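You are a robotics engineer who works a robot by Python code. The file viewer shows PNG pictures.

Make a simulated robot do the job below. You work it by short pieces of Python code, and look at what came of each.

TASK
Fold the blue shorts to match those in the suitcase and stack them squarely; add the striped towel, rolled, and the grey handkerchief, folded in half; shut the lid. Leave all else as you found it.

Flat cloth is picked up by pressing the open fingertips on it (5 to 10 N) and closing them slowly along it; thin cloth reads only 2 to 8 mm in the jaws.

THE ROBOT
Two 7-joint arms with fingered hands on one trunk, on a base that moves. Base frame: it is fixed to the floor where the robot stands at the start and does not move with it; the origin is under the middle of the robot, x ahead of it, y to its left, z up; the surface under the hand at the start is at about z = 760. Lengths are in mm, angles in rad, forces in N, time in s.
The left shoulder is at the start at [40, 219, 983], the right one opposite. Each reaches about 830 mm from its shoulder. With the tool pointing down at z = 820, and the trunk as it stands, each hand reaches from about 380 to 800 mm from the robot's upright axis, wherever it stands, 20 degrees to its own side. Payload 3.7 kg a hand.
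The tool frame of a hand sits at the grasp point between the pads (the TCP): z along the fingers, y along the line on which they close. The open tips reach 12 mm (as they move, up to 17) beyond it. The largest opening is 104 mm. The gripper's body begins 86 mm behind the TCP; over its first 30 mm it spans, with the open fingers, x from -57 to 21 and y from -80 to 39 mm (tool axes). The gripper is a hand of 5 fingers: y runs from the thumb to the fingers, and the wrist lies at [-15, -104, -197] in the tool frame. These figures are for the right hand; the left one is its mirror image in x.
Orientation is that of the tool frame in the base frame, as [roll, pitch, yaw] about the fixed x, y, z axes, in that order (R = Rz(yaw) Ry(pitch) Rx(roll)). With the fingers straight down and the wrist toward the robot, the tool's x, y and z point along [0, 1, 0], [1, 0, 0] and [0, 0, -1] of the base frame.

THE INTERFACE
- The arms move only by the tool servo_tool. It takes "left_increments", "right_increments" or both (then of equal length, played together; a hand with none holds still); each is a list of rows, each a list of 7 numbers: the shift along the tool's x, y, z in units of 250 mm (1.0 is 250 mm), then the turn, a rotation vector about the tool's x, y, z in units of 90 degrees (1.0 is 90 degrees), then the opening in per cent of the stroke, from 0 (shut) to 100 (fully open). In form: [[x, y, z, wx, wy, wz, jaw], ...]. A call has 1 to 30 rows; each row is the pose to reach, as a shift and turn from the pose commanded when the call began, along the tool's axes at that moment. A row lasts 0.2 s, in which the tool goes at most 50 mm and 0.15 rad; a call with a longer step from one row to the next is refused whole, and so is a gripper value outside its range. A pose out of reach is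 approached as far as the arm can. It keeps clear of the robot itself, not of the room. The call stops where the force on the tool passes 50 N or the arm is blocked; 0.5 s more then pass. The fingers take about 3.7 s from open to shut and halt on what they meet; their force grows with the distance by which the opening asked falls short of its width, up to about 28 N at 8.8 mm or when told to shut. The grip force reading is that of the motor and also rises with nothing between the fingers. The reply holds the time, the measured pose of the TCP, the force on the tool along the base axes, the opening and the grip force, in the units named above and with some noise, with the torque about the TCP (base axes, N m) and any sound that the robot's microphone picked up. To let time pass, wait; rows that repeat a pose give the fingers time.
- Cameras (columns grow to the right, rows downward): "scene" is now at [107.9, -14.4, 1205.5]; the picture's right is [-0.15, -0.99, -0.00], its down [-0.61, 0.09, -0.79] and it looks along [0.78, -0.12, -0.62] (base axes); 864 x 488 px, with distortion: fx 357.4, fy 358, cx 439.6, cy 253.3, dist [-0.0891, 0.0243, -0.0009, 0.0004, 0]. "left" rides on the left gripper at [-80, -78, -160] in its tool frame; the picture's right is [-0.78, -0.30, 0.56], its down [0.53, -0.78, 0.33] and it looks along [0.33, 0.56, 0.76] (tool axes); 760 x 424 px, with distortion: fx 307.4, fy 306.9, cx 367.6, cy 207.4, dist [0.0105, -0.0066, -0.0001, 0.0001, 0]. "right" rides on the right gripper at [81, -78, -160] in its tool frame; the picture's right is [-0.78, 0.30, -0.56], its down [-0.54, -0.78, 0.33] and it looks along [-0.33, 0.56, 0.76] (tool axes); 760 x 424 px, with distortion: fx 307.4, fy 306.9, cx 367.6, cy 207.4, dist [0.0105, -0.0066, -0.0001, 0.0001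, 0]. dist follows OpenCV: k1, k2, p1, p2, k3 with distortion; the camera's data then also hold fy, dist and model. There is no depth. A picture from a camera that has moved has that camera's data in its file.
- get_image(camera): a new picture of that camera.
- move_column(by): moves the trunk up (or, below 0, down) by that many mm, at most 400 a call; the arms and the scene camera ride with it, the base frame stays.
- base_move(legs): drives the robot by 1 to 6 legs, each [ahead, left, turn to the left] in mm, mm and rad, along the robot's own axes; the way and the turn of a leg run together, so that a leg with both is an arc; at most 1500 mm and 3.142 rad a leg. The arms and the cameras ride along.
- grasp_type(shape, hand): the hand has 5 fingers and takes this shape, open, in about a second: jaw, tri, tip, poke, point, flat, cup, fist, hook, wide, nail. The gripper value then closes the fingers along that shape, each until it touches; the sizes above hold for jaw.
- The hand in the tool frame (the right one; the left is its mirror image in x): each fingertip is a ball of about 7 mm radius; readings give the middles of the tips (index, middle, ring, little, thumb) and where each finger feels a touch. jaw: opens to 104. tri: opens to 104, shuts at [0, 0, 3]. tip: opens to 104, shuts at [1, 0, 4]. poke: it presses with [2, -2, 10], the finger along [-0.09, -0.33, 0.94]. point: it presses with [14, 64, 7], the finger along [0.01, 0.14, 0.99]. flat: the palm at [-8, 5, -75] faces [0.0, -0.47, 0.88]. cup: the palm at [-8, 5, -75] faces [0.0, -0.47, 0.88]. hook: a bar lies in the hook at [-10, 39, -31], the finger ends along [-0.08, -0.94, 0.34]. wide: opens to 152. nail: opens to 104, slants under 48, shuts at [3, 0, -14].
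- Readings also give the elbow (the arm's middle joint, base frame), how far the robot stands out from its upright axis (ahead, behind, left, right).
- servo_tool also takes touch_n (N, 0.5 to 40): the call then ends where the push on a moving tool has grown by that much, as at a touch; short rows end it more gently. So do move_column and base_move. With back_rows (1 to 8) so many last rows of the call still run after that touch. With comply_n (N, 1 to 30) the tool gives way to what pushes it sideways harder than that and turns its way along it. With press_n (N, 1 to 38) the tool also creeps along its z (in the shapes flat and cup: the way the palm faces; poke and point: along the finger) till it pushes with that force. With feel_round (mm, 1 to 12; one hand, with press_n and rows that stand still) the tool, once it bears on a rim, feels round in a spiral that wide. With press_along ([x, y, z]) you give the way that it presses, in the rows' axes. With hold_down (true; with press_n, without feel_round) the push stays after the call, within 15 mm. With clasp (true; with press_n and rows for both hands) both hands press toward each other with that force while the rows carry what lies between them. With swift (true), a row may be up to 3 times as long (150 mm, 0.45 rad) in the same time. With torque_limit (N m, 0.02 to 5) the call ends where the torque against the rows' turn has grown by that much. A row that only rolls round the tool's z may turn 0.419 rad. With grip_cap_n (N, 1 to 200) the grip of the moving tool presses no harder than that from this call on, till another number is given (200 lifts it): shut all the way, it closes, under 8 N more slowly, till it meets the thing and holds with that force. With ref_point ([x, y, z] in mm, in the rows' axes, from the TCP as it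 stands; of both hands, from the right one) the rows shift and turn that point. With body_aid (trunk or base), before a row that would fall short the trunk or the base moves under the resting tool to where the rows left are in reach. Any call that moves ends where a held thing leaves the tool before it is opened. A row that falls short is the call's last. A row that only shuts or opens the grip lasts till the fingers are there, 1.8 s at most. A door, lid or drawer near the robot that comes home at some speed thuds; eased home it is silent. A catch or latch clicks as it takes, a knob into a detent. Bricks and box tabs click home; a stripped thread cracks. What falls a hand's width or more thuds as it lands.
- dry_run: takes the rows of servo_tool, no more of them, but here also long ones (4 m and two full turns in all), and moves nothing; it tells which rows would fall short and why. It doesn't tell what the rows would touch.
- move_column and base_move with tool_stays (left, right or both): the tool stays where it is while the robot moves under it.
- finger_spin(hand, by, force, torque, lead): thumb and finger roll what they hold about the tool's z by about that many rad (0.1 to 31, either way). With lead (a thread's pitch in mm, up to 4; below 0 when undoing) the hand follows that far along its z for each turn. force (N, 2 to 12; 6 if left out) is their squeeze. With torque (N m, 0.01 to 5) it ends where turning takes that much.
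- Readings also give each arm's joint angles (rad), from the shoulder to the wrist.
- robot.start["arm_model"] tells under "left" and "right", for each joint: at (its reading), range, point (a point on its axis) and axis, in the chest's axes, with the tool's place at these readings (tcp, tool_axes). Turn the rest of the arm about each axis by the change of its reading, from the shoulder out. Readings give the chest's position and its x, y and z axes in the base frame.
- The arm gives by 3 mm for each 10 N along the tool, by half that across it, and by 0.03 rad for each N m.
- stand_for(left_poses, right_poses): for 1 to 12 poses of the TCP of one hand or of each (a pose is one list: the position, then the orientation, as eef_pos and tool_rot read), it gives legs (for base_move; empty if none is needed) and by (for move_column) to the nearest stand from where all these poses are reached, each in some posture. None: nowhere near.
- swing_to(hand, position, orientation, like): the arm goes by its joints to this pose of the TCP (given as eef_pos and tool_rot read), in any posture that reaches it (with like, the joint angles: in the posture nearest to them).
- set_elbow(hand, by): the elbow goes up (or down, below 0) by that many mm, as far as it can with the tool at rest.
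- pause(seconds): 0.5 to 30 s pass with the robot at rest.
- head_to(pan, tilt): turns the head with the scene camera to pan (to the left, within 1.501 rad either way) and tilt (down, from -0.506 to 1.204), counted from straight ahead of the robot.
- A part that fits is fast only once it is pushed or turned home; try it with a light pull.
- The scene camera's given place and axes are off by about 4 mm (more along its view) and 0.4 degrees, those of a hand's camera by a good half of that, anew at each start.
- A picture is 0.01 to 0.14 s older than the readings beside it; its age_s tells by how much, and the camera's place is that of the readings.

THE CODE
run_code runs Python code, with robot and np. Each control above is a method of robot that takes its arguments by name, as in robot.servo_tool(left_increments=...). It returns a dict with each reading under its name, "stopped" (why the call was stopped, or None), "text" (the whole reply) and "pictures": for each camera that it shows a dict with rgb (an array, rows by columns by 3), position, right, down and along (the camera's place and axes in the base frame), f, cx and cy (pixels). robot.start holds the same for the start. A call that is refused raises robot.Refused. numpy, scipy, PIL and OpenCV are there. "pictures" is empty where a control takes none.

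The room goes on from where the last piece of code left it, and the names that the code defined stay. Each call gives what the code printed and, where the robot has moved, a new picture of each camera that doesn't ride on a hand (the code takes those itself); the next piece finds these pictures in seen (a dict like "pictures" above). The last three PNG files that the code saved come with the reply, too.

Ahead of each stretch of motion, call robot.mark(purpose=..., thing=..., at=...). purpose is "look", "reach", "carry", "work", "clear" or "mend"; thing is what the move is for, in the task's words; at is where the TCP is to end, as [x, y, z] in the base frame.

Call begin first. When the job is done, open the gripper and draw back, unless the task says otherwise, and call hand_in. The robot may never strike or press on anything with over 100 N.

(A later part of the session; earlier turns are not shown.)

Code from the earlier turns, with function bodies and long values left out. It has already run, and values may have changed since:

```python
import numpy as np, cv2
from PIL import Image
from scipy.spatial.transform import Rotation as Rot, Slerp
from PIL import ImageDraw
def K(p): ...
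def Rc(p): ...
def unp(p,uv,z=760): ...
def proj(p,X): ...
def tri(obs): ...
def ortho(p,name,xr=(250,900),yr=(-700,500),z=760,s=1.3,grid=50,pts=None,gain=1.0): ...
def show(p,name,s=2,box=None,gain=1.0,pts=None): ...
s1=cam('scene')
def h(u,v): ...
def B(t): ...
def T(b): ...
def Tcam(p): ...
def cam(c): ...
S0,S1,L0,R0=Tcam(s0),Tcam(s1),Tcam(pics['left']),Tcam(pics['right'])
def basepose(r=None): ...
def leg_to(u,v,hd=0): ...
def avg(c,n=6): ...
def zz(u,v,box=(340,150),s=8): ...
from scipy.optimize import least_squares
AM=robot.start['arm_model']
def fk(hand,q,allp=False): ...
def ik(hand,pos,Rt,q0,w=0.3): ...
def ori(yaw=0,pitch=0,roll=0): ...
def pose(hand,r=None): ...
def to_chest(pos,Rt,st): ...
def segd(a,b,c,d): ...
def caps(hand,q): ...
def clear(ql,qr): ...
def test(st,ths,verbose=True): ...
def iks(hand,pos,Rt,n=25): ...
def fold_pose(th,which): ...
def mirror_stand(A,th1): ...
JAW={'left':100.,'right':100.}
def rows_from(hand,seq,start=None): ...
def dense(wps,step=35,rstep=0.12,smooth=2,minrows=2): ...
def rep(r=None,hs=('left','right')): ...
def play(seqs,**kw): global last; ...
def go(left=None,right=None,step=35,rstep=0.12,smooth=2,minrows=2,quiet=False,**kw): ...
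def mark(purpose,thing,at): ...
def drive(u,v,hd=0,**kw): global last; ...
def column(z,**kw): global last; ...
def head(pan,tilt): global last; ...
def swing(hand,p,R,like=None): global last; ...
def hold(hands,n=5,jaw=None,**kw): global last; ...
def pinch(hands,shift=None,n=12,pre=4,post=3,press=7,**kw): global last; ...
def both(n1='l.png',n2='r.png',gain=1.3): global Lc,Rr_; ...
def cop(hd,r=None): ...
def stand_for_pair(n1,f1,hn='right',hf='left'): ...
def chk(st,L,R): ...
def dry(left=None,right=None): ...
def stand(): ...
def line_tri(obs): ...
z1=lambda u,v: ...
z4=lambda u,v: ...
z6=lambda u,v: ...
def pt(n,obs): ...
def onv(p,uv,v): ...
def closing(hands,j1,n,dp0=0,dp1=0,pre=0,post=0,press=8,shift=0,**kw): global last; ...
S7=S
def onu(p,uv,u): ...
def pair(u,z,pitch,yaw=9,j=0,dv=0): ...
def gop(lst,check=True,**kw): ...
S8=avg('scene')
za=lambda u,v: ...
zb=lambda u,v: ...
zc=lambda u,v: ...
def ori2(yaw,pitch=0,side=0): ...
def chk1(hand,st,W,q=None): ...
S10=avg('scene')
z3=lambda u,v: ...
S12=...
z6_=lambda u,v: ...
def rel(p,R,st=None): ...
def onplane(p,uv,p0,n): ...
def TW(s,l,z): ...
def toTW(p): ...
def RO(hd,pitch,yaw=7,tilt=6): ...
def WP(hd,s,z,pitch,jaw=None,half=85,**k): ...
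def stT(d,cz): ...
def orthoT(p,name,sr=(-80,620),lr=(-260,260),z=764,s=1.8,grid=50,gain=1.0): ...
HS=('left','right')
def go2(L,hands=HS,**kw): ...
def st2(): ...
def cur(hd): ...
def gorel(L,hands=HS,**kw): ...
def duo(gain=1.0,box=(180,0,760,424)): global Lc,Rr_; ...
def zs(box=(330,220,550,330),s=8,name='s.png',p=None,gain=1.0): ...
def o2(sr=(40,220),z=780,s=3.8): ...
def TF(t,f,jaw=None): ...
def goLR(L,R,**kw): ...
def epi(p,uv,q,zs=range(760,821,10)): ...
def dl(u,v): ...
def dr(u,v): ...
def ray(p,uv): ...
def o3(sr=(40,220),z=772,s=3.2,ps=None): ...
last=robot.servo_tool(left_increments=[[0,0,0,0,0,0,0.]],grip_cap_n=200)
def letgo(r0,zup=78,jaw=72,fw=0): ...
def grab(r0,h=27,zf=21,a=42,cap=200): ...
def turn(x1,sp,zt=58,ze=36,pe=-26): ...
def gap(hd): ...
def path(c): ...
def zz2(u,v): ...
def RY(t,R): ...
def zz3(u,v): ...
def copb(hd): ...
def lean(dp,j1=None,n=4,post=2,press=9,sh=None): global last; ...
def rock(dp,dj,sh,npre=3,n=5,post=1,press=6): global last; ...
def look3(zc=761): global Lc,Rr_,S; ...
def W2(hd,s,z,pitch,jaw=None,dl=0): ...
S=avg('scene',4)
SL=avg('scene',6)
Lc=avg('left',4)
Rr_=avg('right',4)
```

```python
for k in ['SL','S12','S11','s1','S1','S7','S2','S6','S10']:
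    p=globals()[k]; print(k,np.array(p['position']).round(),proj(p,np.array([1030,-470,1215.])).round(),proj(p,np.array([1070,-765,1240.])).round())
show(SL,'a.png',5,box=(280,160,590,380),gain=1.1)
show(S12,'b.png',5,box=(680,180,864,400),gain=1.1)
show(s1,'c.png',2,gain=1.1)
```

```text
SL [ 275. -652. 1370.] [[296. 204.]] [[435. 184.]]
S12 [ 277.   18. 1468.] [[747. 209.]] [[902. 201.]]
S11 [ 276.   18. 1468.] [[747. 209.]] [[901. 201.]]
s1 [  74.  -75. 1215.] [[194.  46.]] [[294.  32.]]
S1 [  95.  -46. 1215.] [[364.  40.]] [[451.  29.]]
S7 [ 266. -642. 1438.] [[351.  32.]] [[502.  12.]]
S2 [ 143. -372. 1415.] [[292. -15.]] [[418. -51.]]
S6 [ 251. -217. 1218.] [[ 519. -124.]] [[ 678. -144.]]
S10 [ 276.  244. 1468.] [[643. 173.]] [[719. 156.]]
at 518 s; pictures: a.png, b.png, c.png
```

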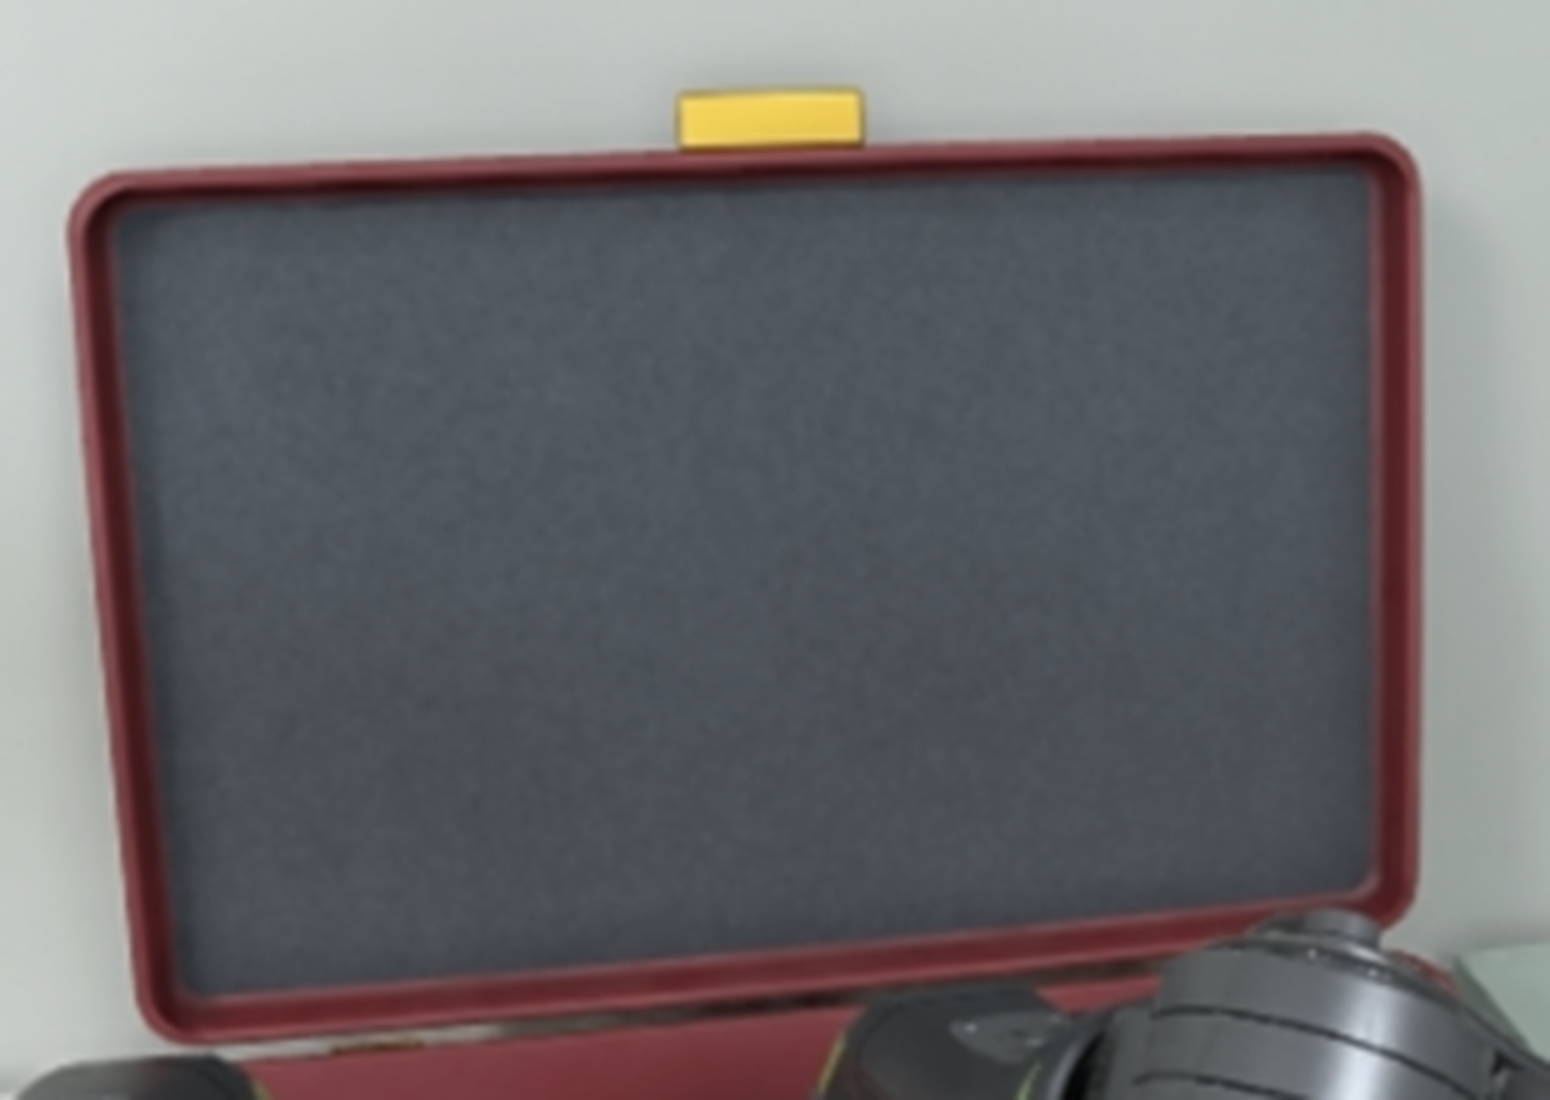

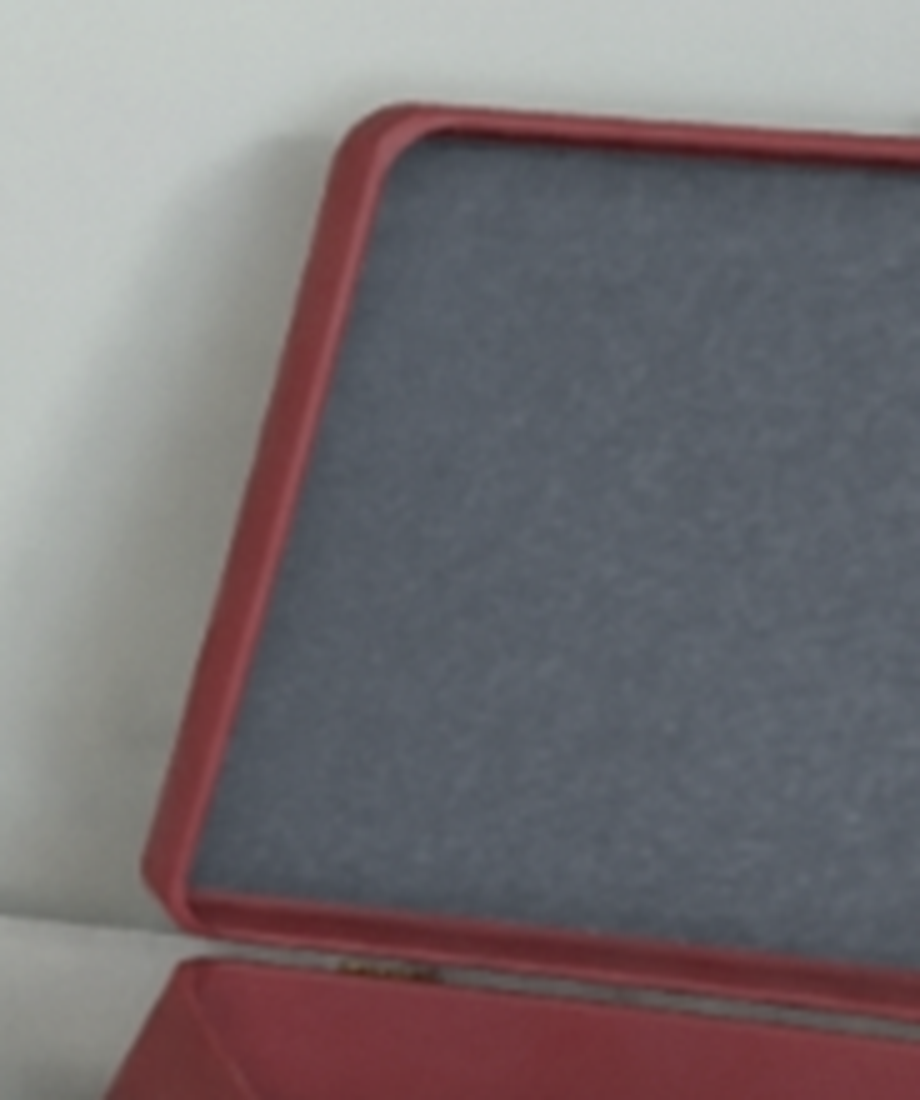

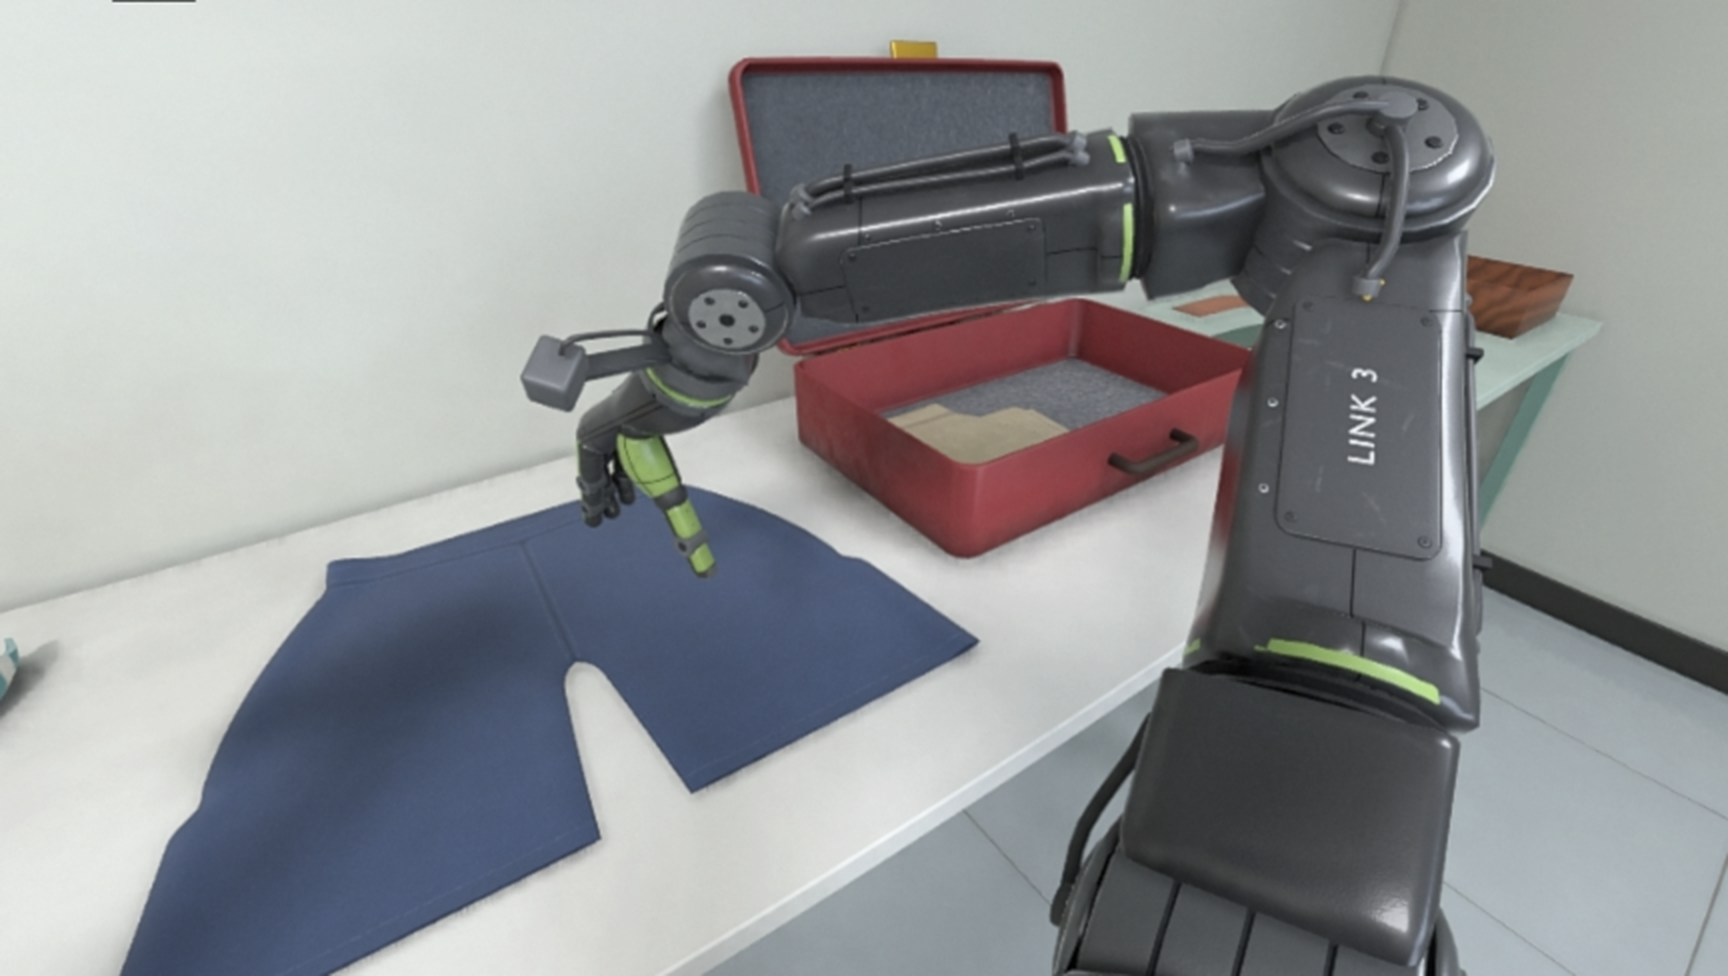

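```python
show(S1,'a.png',6,box=(350,5,550,190),gain=1.1)
show(S10,'b.png',6,box=(620,135,800,330),gain=1.1)
show(S7,'c.png',4,box=(335,0,680,230),gain=1.1)
```

```text
at 518 s; pictures: a.png, b.png, c.png
```

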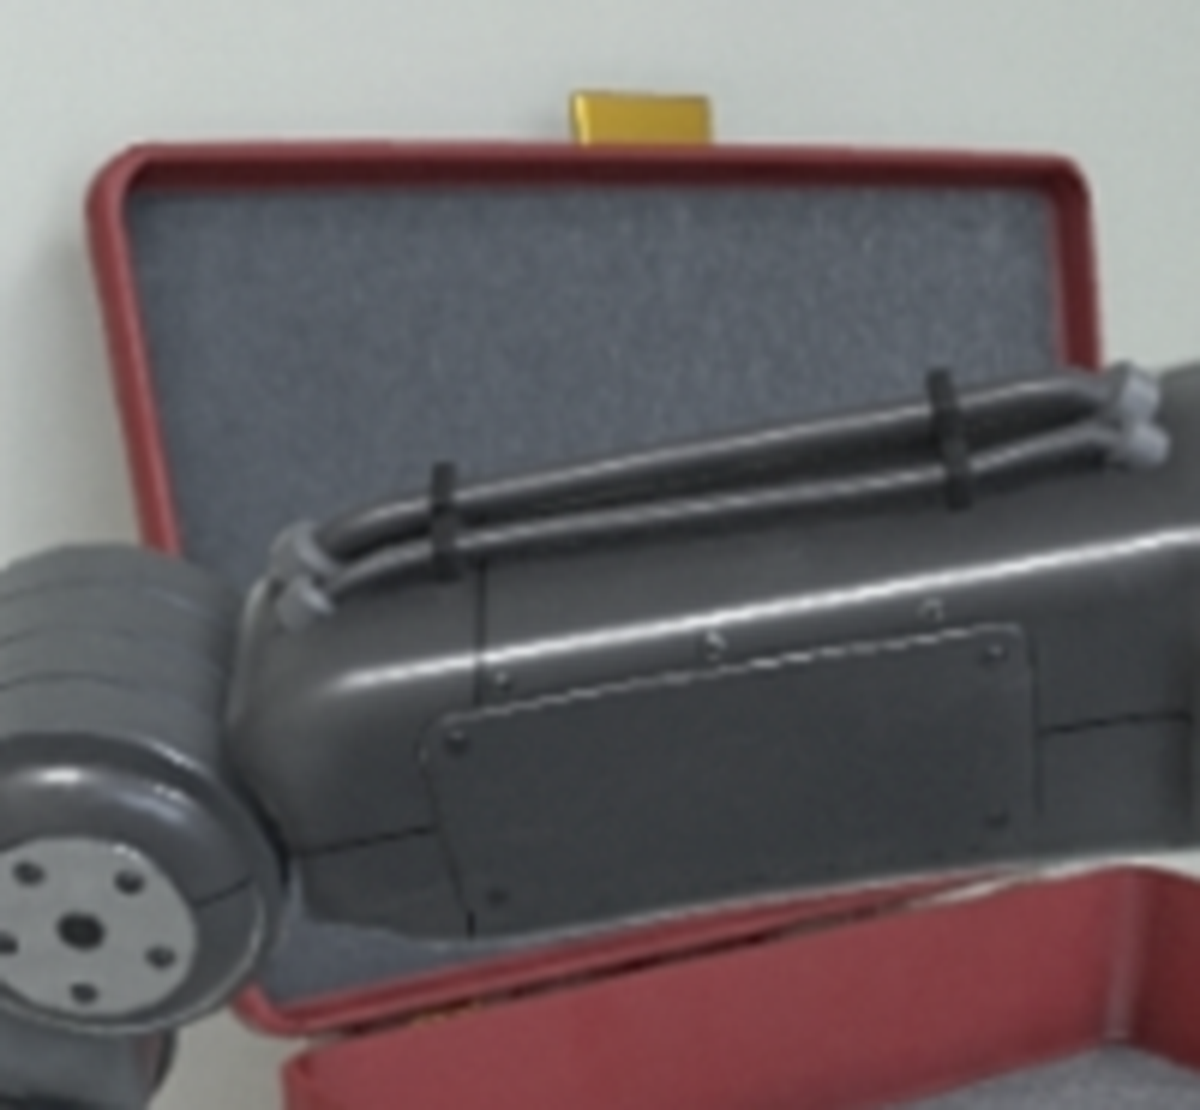

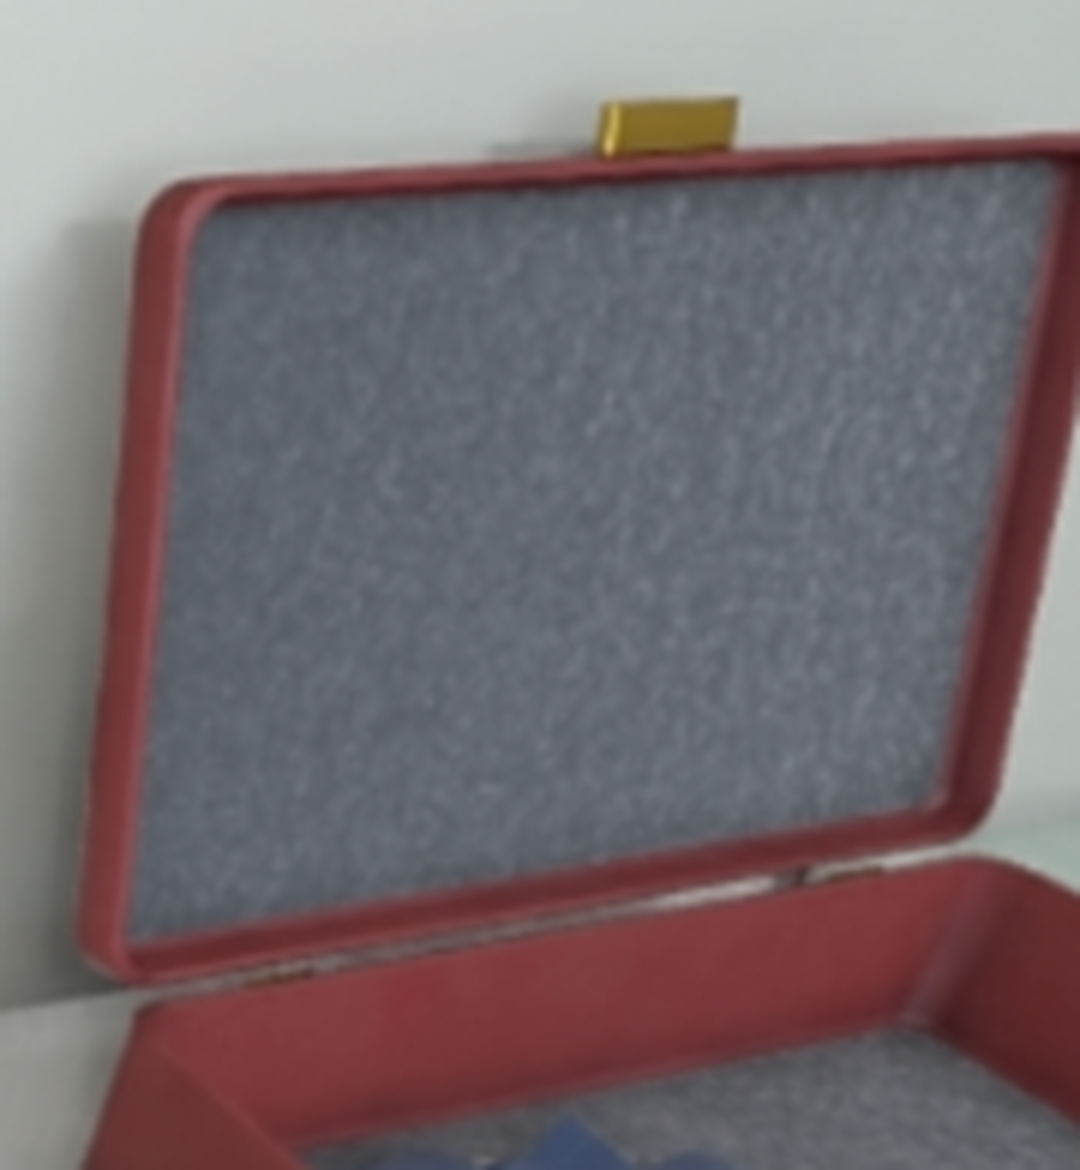

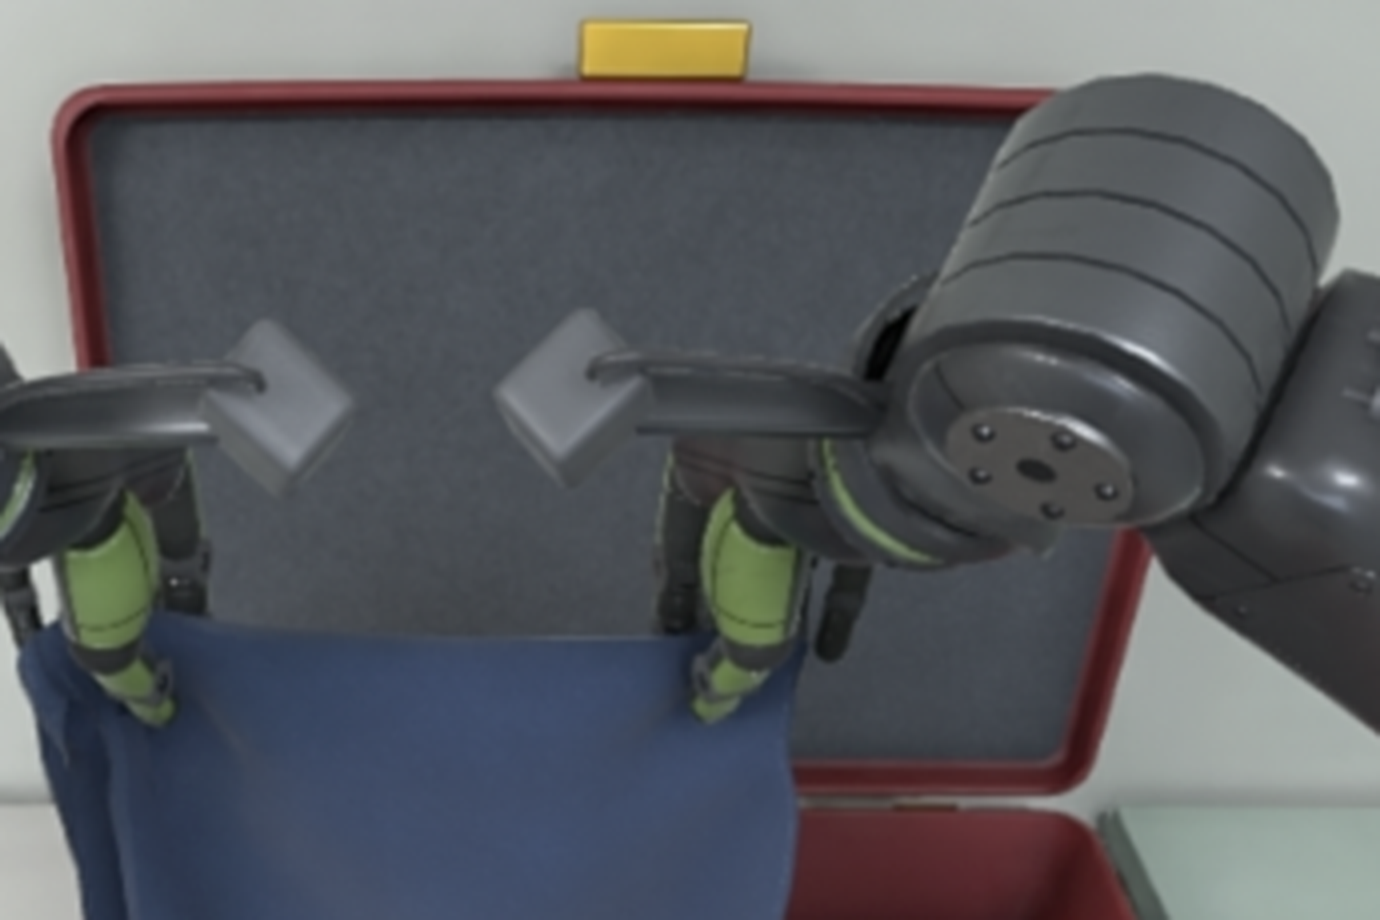

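```python
def zp(o,s,x,y): return (o[0]+x/s-.5,o[1]+y/s-.5)
V={'SL':(SL,(280,160),5),'S12':(S12,(680,180),5),'S1':(S1,(350,5),6),'S10':(S10,(620,135),6),'S7':(S7,(335,0),4)}
def ob(k,x,y): p,o,s=V[k]; return (p,zp(o,s,x,y))
print('tab TL',tri([ob('SL',680,93),ob('S1',582,94),ob('S10',617,102),ob('S7',582,20)]))
print('tab TR',tri([ob('SL',864,89),ob('S1',709,97),ob('S10',738,97),ob('S7',750,22)]))
print('hingeL',tri([ob('SL',375,1047),ob('S12',388,971),ob('S1',450,1012),ob('S10',278,975),(Rr_,h(558,155)),(Lc,h(722,308))]))
print('hingeR',tri([ob('S10',848,874),ob('S7',925,807),ob('S1',920,900)]))
print('lining TR',tri([ob('SL',1372,168),ob('S1',1048,188),ob('S10',1062,162)]))
print('lining BR',tri([ob('SL',1370,890),ob('S7',1062,762),ob('S10',942,803)]))
# line model: lid frame: origin = bottom outer edge of rim face; r along lid, n = outward (back) normal
lines=[ # (view,x,y,kind)
('SL',68,235,'Lf'),('SL',100,640,'Lf'),('SL',132,1000,'Lf'),('SL',130,173,'Tf'),('SL',750,149,'Tf'),('SL',1350,133,'Tf'),('SL',1421,200,'Rf'),('SL',1421,870,'Rf'),('SL',200,1044,'Bf'),('SL',700,1001,'Bf'),
('S12',333,165,'Lb'),('S12',143,865,'Lb'),('S12',385,185,'Li'),('S12',188,885,'Li'),('S12',450,106,'Tf'),('S12',900,138,'Tf'),('S12',250,942,'Bf'),('S12',900,1018,'Bf'),
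('S10',136,240,'Lb'),('S10',78,930,'Lb'),('S10',193,245,'Li'),('S10',130,935,'Li'),('S10',230,175,'Tf'),('S10',1050,134,'Tf'),('S10',170,984,'Bf'),('S10',940,843,'Bf'),('S10',1076,410,'Rf'),('S10',1000,780,'Rf'),
('S1',86,210,'Lb'),('S1',140,530,'Lb'),('S1',128,215,'Li'),('S1',182,545,'Li'),('S1',170,144,'Tf'),('S1',1040,153,'Tf'),('S1',1091,200,'Rf'),('S1',1103,360,'Rf'),('S1',330,1035,'Bf'),
('S7',52,140,'Lf'),('S7',76,360,'Lf'),('S7',120,85,'Tf'),('S7',1020,90,'Tf'),('S7',1150,540,'Rf'),('S7',1094,760,'Rf'),('S7',820,794,'Bf'),('S7',1040,795,'Bf')]
def lidres(x):
    u0,z0,th,vl,vr,Ln,t,yw=x
    Rz=Rot.from_euler('z',yw).as_matrix(); c=np.array([u0,-760,z0])
    r=Rz@np.array([np.sin(th),0,np.cos(th)]); n=Rz@np.array([np.cos(th),0,-np.sin(th)]); ev=Rz@np.array([0,1.,0]); out=[]
    for k,a,b,kind in lines:
        p,uv=ob(k,a,b); d=ray(p,uv)
        P,D={'Lf':(c+ev*(vl+760),r),'Lb':(c+ev*(vl+760)+n*t,r),'Li':(c+ev*(vl+760-7),r),'Rf':(c+ev*(vr+760),r),'Tf':(c+r*Ln,ev),'Bf':(c,ev)}[kind]
        m=np.cross(d,D); out.append((P-np.array(p['position']))@m/np.linalg.norm(m))
    return out
s_=least_squares(lidres,[920,890,0.27,-470,-1045,360,25,0]); print(s_.x,np.degrees(s_.x[[2,7]]),np.round(s_.fun))
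print(AM['left'])
```

```text
tab TL (array([1026.27, -717.74, 1262.27]), [1.5076648827662344, 0.7792899030023156, 2.130372290967417, 0.7802730556517995])
tab TR (array([1029.27, -796.03, 1262.12]), [2.0068886775869568, 0.6165935021570582, 1.7246240924468474, 0.7265049863487534])
hingeL (array([ 915.39, -564.75,  879.96]), [3.499618016860161, 2.8260605220196293, 1.832399181801762, 3.451084197844868, 4.287091743525028, 5.720087600129587])
hingeR (array([ 938.85, -938.59,  870.73]), [19.9955396172901, 15.566305232519374, 34.12695706900051])
lining TR (array([ 1024.73, -1029.97,  1224.55]), [2.894095692037172, 2.182200434255084, 0.7340201201960559])
lining BR (array([  940.61, -1030.43,   897.2 ]), [2.584403140157634, 1.6988684070487352, 1.29047950330914])
[  922.74   884.55     0.25  -468.47 -1046.39   367.41    24.21     0.  ] [14.12  0.2 ] [-1. -1.  0.  3.  2.  1. -1. -1.  0.  1. -1. -0. -0.  0. -1. -1. -1. -1.  0. -0. -0. -1. -2. -3. -0. -1. -2. -2. -0.  1.  0.  1.  2. -2.  0. -0.  4. -0.  0.  1.  0.  3.  1. -1. -1.]
{'at': [1.66766, 0.44646, -1.19328, 1.64811, 1.08577, -1.71828, 1.07024], 'range': [[-1.15192, 2.96706], [-0.40143, 2.56563], [-2.56563, 2.56563], [0.03491, 2.51327], [-2.86234, 2.86234], [-2.00713, 2.00713], [-3.00197, 3.00197]], 'point': [[38.8, 151.7, 0.5], [38.8, 220.2, 0.4], [124.2, 261.3, 8.8], [330.8, 340.4, 36.4], [376.7, 266.3, 76.2], [435.0, 93.3, 155.6], [468.1, 93.6, 111.6]], 'axis': [[0.0, -1.0, 0.0011], [-0.0979, 0.0011, 0.9952], [-0.8976, -0.4319, -0.0878], [0.2494, -0.3334, -0.9092], [-0.293, 0.8689, -0.399], [-0.7004, -0.4791, -0.5291], [-0.6008, -0.0047, 0.7994]], 'slides': [False, False, False, False, False, False, False], 'tcp': [539.2, 79.4, -41.9], 'tool_axes': [[-0.0021, 1.0, 0.0043], [1.0, 0.0021, -0.0013], [-0.0013, 0.0043, -1.0]]}
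at 518 s; pictures: none, as the robot has not moved
```

```python
pr,Rr=pose('right')
def tl(X): return (Rr.T@(X-pr)).round(1)
for nm,a,b in [('idx tip',(1205,130),(730,447)),('idx DIP',(1167,100),(742,408)),('idx PIP',(1160,12),(783,362)),('th tip',(1425,205),(683,603)),('th IP',(1500,168),(692,618))]:
    X,e=tri([(Lc,h(*a)),(Rr_,h(*b))]); print(nm,tl(X),np.round(e,1))
print(last['right_fingertips'],JAW)
print('wall S8',unp(S8,h(690,637),0),unp(S8,h(650,622),0))
print('wall s1',unp(s1,h(1490,572),0),unp(s1,h(1720,700),0))
print('wall S0',unp(S0,h(300,572),0))
# side view of the right hand in its own y-z plane
def side(p,P,R,name,x0=5,s=4):
    ys=np.arange(-130,90,1/s); zs_=np.arange(-160,30,1/s)
    Y,Z=np.meshgrid(ys,zs_); X=P+(R@np.stack([np.full(Y.size,x0),Y.ravel(),Z.ravel()])).T
    uv=proj(p,X).astype(np.float32).reshape(Y.shape+(2,))
    im=cv2.remap(p['rgb'],uv[...,0],uv[...,1],cv2.INTER_LINEAR); im=(255*(im/255.)**(1/1.5)).astype(np.uint8)
    I=Image.fromarray(im); d=ImageDraw.Draw(I)
    for y in range(-120,90,20): d.line([((y+130)*s,0),((y+130)*s,I.height)],fill=(255,255,0),width=1); d.text(((y+130)*s+2,2),str(y),fill=(255,0,0))
    for z in range(-160,30,20): d.line([(0,(z+160)*s),(I.width,(z+160)*s)],fill=(255,255,0),width=1); d.text((2,(z+160)*s+2),str(z),fill=(255,0,0))
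    I.save(name)
side(Lc,pr,Rr,'a.png'); side(Rr_,pr,Rr,'b.png')
```

```text
idx tip [ 9.6 23.6 -1.7] [1.8 1.8]
idx DIP [ 14.4  33.  -10.7] [1.6 1.6]
idx PIP [ 18.6  36.8 -36.1] [1.1 1.1]
th tip [  5.1 -27.8   0.4] [1.5 1.5]
th IP [ 10.  -36.  -18.1] [1.5 1.5]
[[5.9, 26.9, 4.0], [-11.7, 28.7, 3.8], [-27.7, 27.8, -0.2], [-42.2, 30.7, -12.5], [0.5, -28.4, 2.9]] {'left': np.float64(40.0), 'right': np.float64(40.0)}
wall S8 [1085.11 1093.56    0.  ] [1088.8  1214.71    0.  ]
wall s1 [ -465.32 -2432.3      0.  ] [ -919.19 -2129.29     0.  ]
wall S0 [1073.61 1733.6     0.  ]
at 518 s; pictures: a.png, b.png
```

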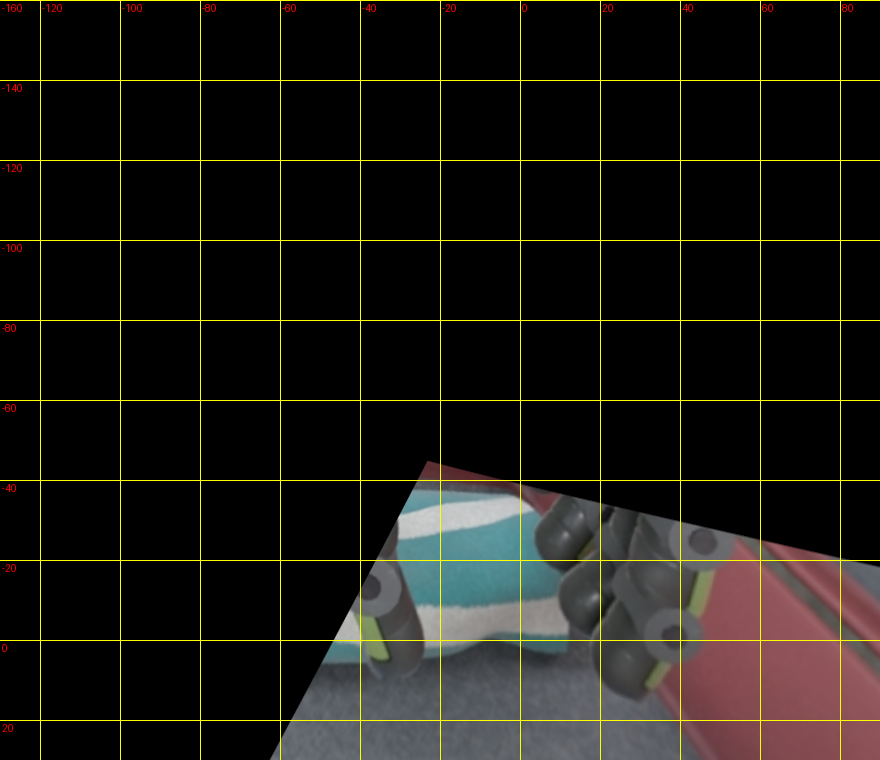

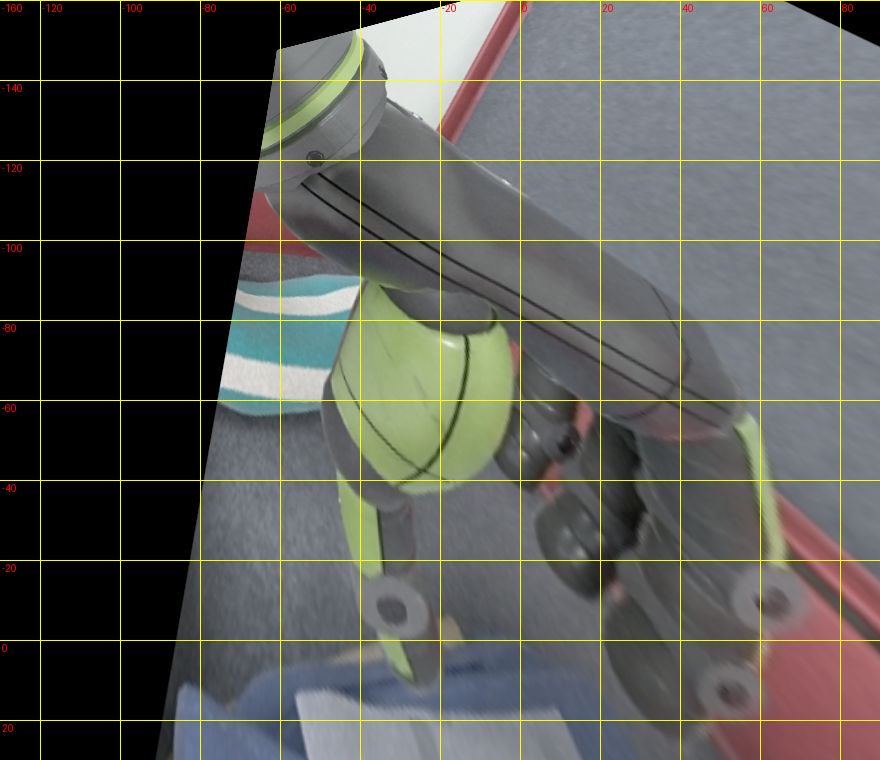

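```python
HU,HZ=919.,879.; TABV=-757.
def lidpt(th,r,n):
    """th: opening angle (deg); r from the lid's hinge-side edge, n out of the rim face toward the lid's back"""
    a=np.radians(th); er=np.array([-np.cos(a),np.sin(a)]); en=np.array([np.sin(a),np.cos(a)])
    return np.array([HU,HZ])+(r+6.3)*er+(n+2.2)*en
print(lidpt(104.1,0,0),lidpt(104.1,367,0),lidpt(104.1,391,10),lidpt(0,367,0),lidpt(0,391,10))
def tipy(j): return 7.6+0.52*j
def lidpose(th,rt,nt,pitch,j,v=TABV+8,yaw=0):
    """hand pose from the thumb tip's place in the lid frame"""
    q=lidpt(th,rt,nt); R=ori(yaw,pitch,0)
    return (np.array([q[0],v,q[1]])-R@np.array([0,-tipy(j),3.]),R,j)
arc=[(104.1,333,-2,40,50),(90,338,-2,42,48),(75,344,-3,45,46),(60,348,-5,48,45),(45,350,-7,52,45),(30,350,-9,56,45),(15,350,-10,60,45),(6,350,-10,62,45),(0,379,-5,63,45),(0,420,-5,63,45)]
Wl=[lidpose(*a) for a in arc]
lo,hi=np.array(AM['right']['range']).T; res=[]
for cz in (1118,1225):
  for hd_ in (15,22,30):
    for v0 in (-480,-560,-640,-720):
        st=(148,v0,hd_,cz); q=np.array(last['right_joint angles']); em=0; mg=9; ez=9999; dw=9999; q0=None
        for w in Wl:
            p,R=to_chest(w[0],w[1],st); q,e=ik('right',p,R,q); P=fk('right',q,True)[2]
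            if q0 is None:q0=q
            em=max(em,e); mg=min(mg,np.min(np.minimum(q-lo,hi-q))); ez=min(ez,P[3][2]+cz); dw=min(dw,np.linalg.norm(P[5][:2]))
        print(st,'err',round(em,1),'margin',round(mg,2),'elbow z',round(ez),'wrist from axis',round(dw),q0.round(2),q.round(2))
```

```text
[922.67 884.57] [1012.08 1240.52] [1027.62 1261.36] [545.7 881.2] [521.7 891.2]
(148, -480, 15, 1118) err 50.6 margin 0.05 elbow z 1083 wrist from axis 316 [ 1.86  0.42 -0.67  0.13  0.74 -0.61 -0.17] [-1.1   1.46 -0.35  2.46 -1.54 -1.73  2.18]
(148, -560, 15, 1118) err 79.5 margin 0.05 elbow z 847 wrist from axis 245 [ 1.83  0.36 -0.98  0.27  0.77 -0.65  0.18] [-0.92 -0.35  0.24  2.46 -0.5   0.34  0.5 ]
(148, -640, 15, 1118) err 56.5 margin 0.05 elbow z 818 wrist from axis 181 [ 1.88  0.19 -1.31  0.13  0.94 -0.6   0.34] [-0.95 -0.35 -0.15  2.46  0.01  0.26 -0.35]
(148, -720, 15, 1118) err 90.7 margin 0.05 elbow z 1162 wrist from axis 177 [ 1.86  0.06 -1.33  0.13  0.77 -0.6   0.56] [ 2.1  -0.35 -2.46  2.44  1.02 -1.96  2.95]
(148, -480, 22, 1118) err 57.7 margin 0.05 elbow z 1085 wrist from axis 309 [ 1.72  0.73 -0.75  0.59  0.71 -0.8   0.07] [-1.1   1.47 -0.52  2.46 -1.59 -1.96  2.18]
(148, -560, 22, 1118) err 93.1 margin 0.05 elbow z 892 wrist from axis 246 [ 1.71  0.66 -0.87  0.69  0.6  -0.84  0.33] [-1.1   0.42 -0.09  2.46 -1.99 -0.9   2.11]
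(148, -640, 22, 1118) err 77.1 margin 0.05 elbow z 829 wrist from axis 179 [ 1.76  0.53 -1.06  0.65  0.57 -0.84  0.53] [-0.89  0.19 -0.36  2.46 -2.03 -0.79  1.79]
(148, -720, 22, 1118) err 102.9 margin 0.05 elbow z 1129 wrist from axis 179 [ 1.82  0.31 -1.13  0.43  0.52 -0.8   0.62] [ 2.1  -0.32 -2.45  2.45  1.16 -1.96  2.95]
(148, -480, 30, 1118) err 59.9 margin 0.05 elbow z 1127 wrist from axis 342 [ 1.69  1.01 -0.85  0.82  0.77 -0.86  0.17] [ 0.73  1.8  -2.52  2.46 -1.58 -1.96  2.43]
(148, -560, 30, 1118) err 100.3 margin 0.05 elbow z 1005 wrist from axis 246 [ 1.66  0.91 -0.86  0.92  0.61 -0.93  0.38] [-1.1   0.93 -0.42  2.46 -1.83 -1.61  1.98]
(148, -640, 30, 1118) err 153.3 margin 0.05 elbow z 1068 wrist from axis 204 [ 1.64  0.76 -0.83  0.91  0.44 -0.99  0.5 ] [ 2.04 -0.17 -2.52  2.46  1.39 -1.96  2.95]
(148, -720, 30, 1118) err 117.8 margin 0.05 elbow z 1122 wrist from axis 187 [ 1.72  0.61 -1.01  0.8   0.41 -0.99  0.66] [ 2.09 -0.26 -2.46  2.46  1.31 -1.96  2.95]
(148, -480, 15, 1225) err 19.3 margin 0.05 elbow z 1103 wrist from axis 313 [ 1.54  0.67 -0.97  0.66  0.79 -0.58  0.28] [-0.55  1.19 -0.87  2.11 -1.61 -1.62  2.27]
(148, -560, 15, 1225) err 33.9 margin 0.05 elbow z 934 wrist from axis 244 [ 1.56  0.58 -1.06  0.73  0.59 -0.64  0.57] [-0.84 -0.35  0.29  2.15 -0.38  0.52  0.36]
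(148, -640, 15, 1225) err 22.1 margin 0.05 elbow z 928 wrist from axis 182 [ 1.58  0.42 -1.12  0.67  0.46 -0.69  0.74] [-0.52  0.55 -0.73  2.11 -1.83 -1.19  1.85]
(148, -720, 15, 1225) err 0.0 margin 0.05 elbow z 963 wrist from axis 140 [ 1.64  0.19 -1.19  0.43  0.41 -0.65  0.83] [ 0.38  0.53 -1.74  2.01 -1.4  -1.96  1.66]
(148, -480, 22, 1225) err 26.6 margin 0.05 elbow z 1116 wrist from axis 313 [ 1.39  0.88 -0.75  0.88  0.67 -0.69  0.31] [-0.69  1.19 -0.83  2.1  -1.61 -1.78  2.31]
(148, -560, 22, 1225) err 45.8 margin 0.05 elbow z 979 wrist from axis 243 [ 1.46  0.8  -0.95  0.95  0.53 -0.74  0.61] [-0.96  0.41 -0.19  2.15 -2.06 -0.98  2.25]
(148, -640, 22, 1225) err 37.9 margin 0.05 elbow z 922 wrist from axis 182 [ 1.5   0.66 -1.02  0.92  0.4  -0.81  0.77] [-0.8   0.26 -0.37  2.13 -2.1  -0.95  2.04]
(148, -720, 22, 1225) err 7.2 margin 0.05 elbow z 954 wrist from axis 140 [ 1.57  0.48 -1.13  0.79  0.33 -0.83  0.89] [ 0.14  0.59 -1.49  2.04 -1.54 -1.88  1.63]
(148, -480, 30, 1225) err 29.4 margin 0.05 elbow z 1122 wrist from axis 313 [ 1.26  1.13 -0.68  1.05  0.7  -0.73  0.38] [-0.82  1.17 -0.83  2.08 -1.6  -1.96  2.35]
(148, -560, 30, 1225) err 59.4 margin 0.05 elbow z 1068 wrist from axis 243 [ 1.35  1.04 -0.84  1.13  0.53 -0.81  0.63] [-0.79  0.89 -0.7   2.15 -1.74 -1.69  2.09]
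(148, -640, 30, 1225) err 59.1 margin 0.05 elbow z 942 wrist from axis 182 [ 1.38  0.89 -0.87  1.12  0.37 -0.91  0.75] [-0.93  0.13 -0.25  2.14 -2.2  -0.97  2.15]
(148, -720, 30, 1225) err 25.3 margin 0.05 elbow z 915 wrist from axis 140 [ 1.48  0.73 -1.01  1.03  0.29 -0.95  0.89] [-0.54  0.35 -0.74  2.06 -1.9  -1.36  1.74]
at 518 s; pictures: none, as the robot has not moved
```

```python
def trace(st,W,q,hand='right',pr_=True):
    for w in W:
        p,R=to_chest(w[0],w[1],st); q,e=ik(hand,p,R,q); P=fk(hand,q,True)[2]
        if pr_: print('  err',round(e,1),'p',p.round(),'q',q.round(2),'mg',np.min(np.minimum(q-lo,hi-q)).round(2),'elbow',(P[3]+[0,0,st[3]]).round(),'wrist',P[5].round())
    return q
st1=(148,-600,26,1118)
p0,R0=to_chest(*pose('right'),stand()); 
Rz1=Rot.from_euler('z',26,degrees=True).as_matrix(); w0=(Rz1@p0+[148,-600,1118],Rz1@R0)
pre=[(np.array([800,-640,1170.]),ori(12,30,0)),(np.array([940,-749,1280.]),ori(0,40,0)),(np.array([1010,-749,1275.]),ori(0,40,0))]
q=trace(st1,[w0]+pre+Wl[:4],np.array(last['right_joint angles']))
for st2_ in [(-30,-600,10,1118),(-50,-560,0,1118),(-50,-650,20,1118)]:
    print(st2_)
    q2=q.copy()
    for f in (0.33,0.66): q2=trace(tuple(np.array(st1)*(1-f)+np.array(st2_)*f),[Wl[3]],q2,pr_=False)
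    trace(st2_,Wl[3:],q2)
```

```text
err 0.0 p [ 509.  -93. -156.] q [ 1.16  0.68 -1.05  2.1   0.67 -1.46  1.1 ] mg 0.42 elbow [ 278. -405. 1025.] wrist [ 370. -146.   11.]
  err 0.0 p [ 568. -322.   52.] q [ 1.46  0.97 -0.83  1.89  0.71 -1.54  0.85] mg 0.47 elbow [ 231. -471. 1112.] wrist [ 381. -291.  171.]
  err 0.0 p [ 647. -481.  162.] q [ 1.7   0.88 -0.86  1.26  0.55 -1.24  0.55] mg 0.77 elbow [ 250. -452. 1159.] wrist [ 454. -404.  246.]
  err 0.0 p [ 709. -512.  157.] q [ 1.78  0.7  -0.89  0.8   0.55 -0.99  0.4 ] mg 0.77 elbow [ 283. -411. 1183.] wrist [ 517. -435.  241.]
  err 0.0 p [ 724. -519.  114.] q [ 1.68  0.72 -0.89  0.82  0.53 -0.91  0.44] mg 0.78 elbow [ 284. -416. 1160.] wrist [ 531. -442.  198.]
  err 0.0 p [ 648. -482.  129.] q [ 1.59  0.94 -0.86  1.37  0.52 -1.18  0.65] mg 0.83 elbow [ 237. -466. 1136.] wrist [ 453. -403.  206.]
  err 0.0 p [ 564. -441.  124.] q [ 1.51  1.14 -0.83  1.83  0.53 -1.37  0.84] mg 0.64 elbow [ 184. -501. 1123.] wrist [ 365. -361.  189.]
  err 0.0 p [ 483. -401.   91.] q [ 1.43  1.34 -0.82  2.25  0.52 -1.5   1.07] mg 0.27 elbow [ 127. -523. 1120.] wrist [ 282. -320.  146.]
(-30, -600, 10, 1118)
  err 0.0 p [ 750. -284.   91.] q [ 1.56  0.61 -1.02  1.25  0.36 -0.94  0.84] mg 1.02 elbow [ 308. -387. 1126.] wrist [ 534. -261.  146.]
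  err 0.0 p [ 674. -270.   36.] q [ 1.33  0.82 -1.    1.74  0.15 -1.09  1.09] mg 0.77 elbow [ 265. -437. 1076.] wrist [ 455. -247.   75.]
  err 0.0 p [ 616. -260.  -39.] q [ 1.08  0.94 -1.02  2.03 -0.14 -1.16  1.32] mg 0.49 elbow [ 222. -463. 1034.] wrist [ 395. -236.  -16.]
  err 0.0 p [ 580. -254. -126.] q [ 0.84  0.97 -1.12  2.09 -0.54 -1.19  1.57] mg 0.42 elbow [ 189. -470.  996.] wrist [ 358. -230. -118.]
  err 0.0 p [ 571. -252. -181.] q [ 0.72  0.94 -1.18  2.02 -0.76 -1.2   1.73] mg 0.49 elbow [ 178. -464.  973.] wrist [ 348. -228. -180.]
  err 0.0 p [ 540. -247. -213.] q [ 0.63  0.95 -1.23  2.04 -0.9  -1.27  1.8 ] mg 0.47 elbow [ 163. -464.  961.] wrist [ 318. -223. -216.]
  err 0.0 p [ 500. -239. -213.] q [ 0.56  0.98 -1.25  2.16 -0.96 -1.36  1.77] mg 0.35 elbow [ 147. -471.  960.] wrist [ 278. -215. -216.]
(-50, -560, 0, 1118)
  err 0.0 p [ 808. -189.   91.] q [ 1.62  0.33 -1.04  0.86  0.46 -0.69  0.68] mg 0.73 elbow [ 343. -306. 1145.] wrist [ 592. -204.  146.]
  err 0.0 p [ 730. -189.   36.] q [ 1.35  0.58 -0.98  1.48  0.18 -0.89  0.97] mg 0.98 elbow [ 309. -379. 1071.] wrist [ 511. -204.   75.]
  err 0.0 p [ 672. -189.  -39.] q [ 1.07  0.71 -0.94  1.8  -0.12 -0.94  1.18] mg 0.72 elbow [ 265. -412. 1009.] wrist [ 450. -204.  -16.]
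  err 0.0 p [ 636. -189. -126.] q [ 0.79  0.74 -0.94  1.88 -0.52 -0.9   1.43] mg 0.63 elbow [ 220. -421.  955.] wrist [ 413. -204. -118.]
  err 0.0 p [ 626. -189. -181.] q [ 0.65  0.72 -0.96  1.82 -0.79 -0.86  1.61] mg 0.69 elbow [ 200. -416.  929.] wrist [ 403. -204. -180.]
  err 0.0 p [ 595. -189. -213.] q [ 0.54  0.75 -0.97  1.86 -0.94 -0.9   1.72] mg 0.66 elbow [ 175. -421.  916.] wrist [ 372. -204. -216.]
  err 0.0 p [ 554. -189. -213.] q [ 0.46  0.81 -0.98  2.   -0.97 -0.98  1.7 ] mg 0.52 elbow [ 152. -436.  917.] wrist [ 331. -204. -216.]
(-50, -650, 20, 1118)
  err 0.0 p [ 725. -369.   91.] q [ 1.53  0.74 -0.99  1.31  0.3  -1.03  0.88] mg 0.98 elbow [ 285. -419. 1120.] wrist [ 517. -309.  146.]
  err 0.0 p [ 652. -343.   36.] q [ 1.32  0.93 -0.98  1.79  0.12 -1.19  1.13] mg 0.73 elbow [ 239. -462. 1079.] wrist [ 441. -282.   75.]
  err 0.0 p [ 598. -323.  -39.] q [ 1.09  1.04 -1.04  2.06 -0.16 -1.29  1.37] mg 0.45 elbow [ 200. -482. 1046.] wrist [ 384. -261.  -16.]
  err 0.0 p [ 564. -310. -126.] q [ 0.86  1.05 -1.16  2.12 -0.53 -1.35  1.61] mg 0.39 elbow [ 175. -485. 1012.] wrist [ 349. -248. -118.]
  err 0.0 p [ 554. -307. -181.] q [ 0.75  1.02 -1.23  2.05 -0.73 -1.37  1.75] mg 0.47 elbow [ 169. -478.  989.] wrist [ 339. -245. -180.]
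  err 0.0 p [ 525. -297. -213.] q [ 0.66  1.   -1.28  2.06 -0.86 -1.45  1.81] mg 0.45 elbow [ 159. -475.  974.] wrist [ 311. -234. -216.]
  err 0.0 p [ 487. -283. -213.] q [ 0.6   1.01 -1.32  2.18 -0.92 -1.55  1.77] mg 0.34 elbow [ 148. -477.  970.] wrist [ 272. -220. -216.]
at 518 s; pictures: none, as the robot has not moved
```

```python
mark('reach','lid',[950,-749,1285])
drive(143,-600,26)
head(-0.6,0.3)
st=stand()
pl,Rl,_=rel([470,260,-130],ori(-15,10,0))
Lw=[(pose('left')[0]*0.5+pl*0.5,None,40),(pl,Rl,40)]
Rw=[(np.array([800,-640,1170.]),ori(12,30,0),48),(np.array([950,-749,1285.]),ori(0,40,0),55)]
sq=dense({'left':Lw,'right':Rw}); chk(st,sq['left'][::5],sq['right'][::5])
if dry(left=[(pl,Rl)],right=[Rw[1]]):
    go(left=Lw,right=Rw,step=38)
    S=avg('scene',4); Rr_=avg('right',4)
    tabpts=np.array([[*lidpt(104.1,r,n)[:1],v,lidpt(104.1,r,n)[1]] for r,n in((391,10),(367,0)) for v in(-718,-796)])
    show(S,'s.png',2,pts=tabpts); show(Rr_,'r.png',2,gain=1.1,pts=tabpts)
```

```text
base 145.9 -597.9 25.7 None
err 0.0 0.0 clear 43 L [ 506.18   96.27 -157.39] R [ 509.9   -98.27 -150.48] ql [ 1.49  0.77 -1.44  2.11  0.75 -1.29  1.33] qr [ 1.17  0.69 -1.04  2.1   0.68 -1.47  1.1 ]
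err 0.0 0.0 clear 184 L [ 497.04  137.64 -150.47] R [ 541.21 -213.07  -46.4 ] ql [ 1.49  0.92 -1.42  2.17  0.81 -1.23  1.26] qr [ 1.32  0.88 -0.91  2.07  0.74 -1.53  1.  ]
err 0.0 0.0 clear 318 L [ 486.83  183.83 -142.74] R [ 578.44 -335.08   61.18] ql [ 1.51  1.08 -1.41  2.21  0.89 -1.16  1.14] qr [ 1.49  0.97 -0.84  1.84  0.7  -1.5   0.82]
err 0.0 0.0 clear 318 L [ 472.82  247.25 -132.13] R [ 645.23 -460.33  149.75] ql [ 1.54  1.27 -1.38  2.19  1.11 -1.07  0.8 ] qr [ 1.67  0.88 -0.86  1.31  0.58 -1.27  0.57]
every row is in reach
left p [ 456.36 -159.62  987.4 ] z [ 17.   3. -99.] y [97. 18. 17.] F [-0.59 -0.42  0.6 ] w 41.3 gf 0.1 elb [  47.  -66. 1119.] q [ 1.52  1.3  -1.34  2.18  1.15 -1.07  0.72]
right p [ 949.76 -749.77 1285.3 ] z [ 64.   0. -77.] y [77.  0. 64.] F [-0.5  -0.07  0.2 ] w 56.2 gf 0.1 elb [ 571. -884. 1164.] q [ 1.71  0.84 -0.83  1.18  0.54 -1.21  0.49]
left joints allow a turn about the tool's z of: [3.491, -2.269]
right joints allow a turn about the tool's z of: [1.222, -1.047]
at 525 s; pictures: scene, s.png, r.png
```

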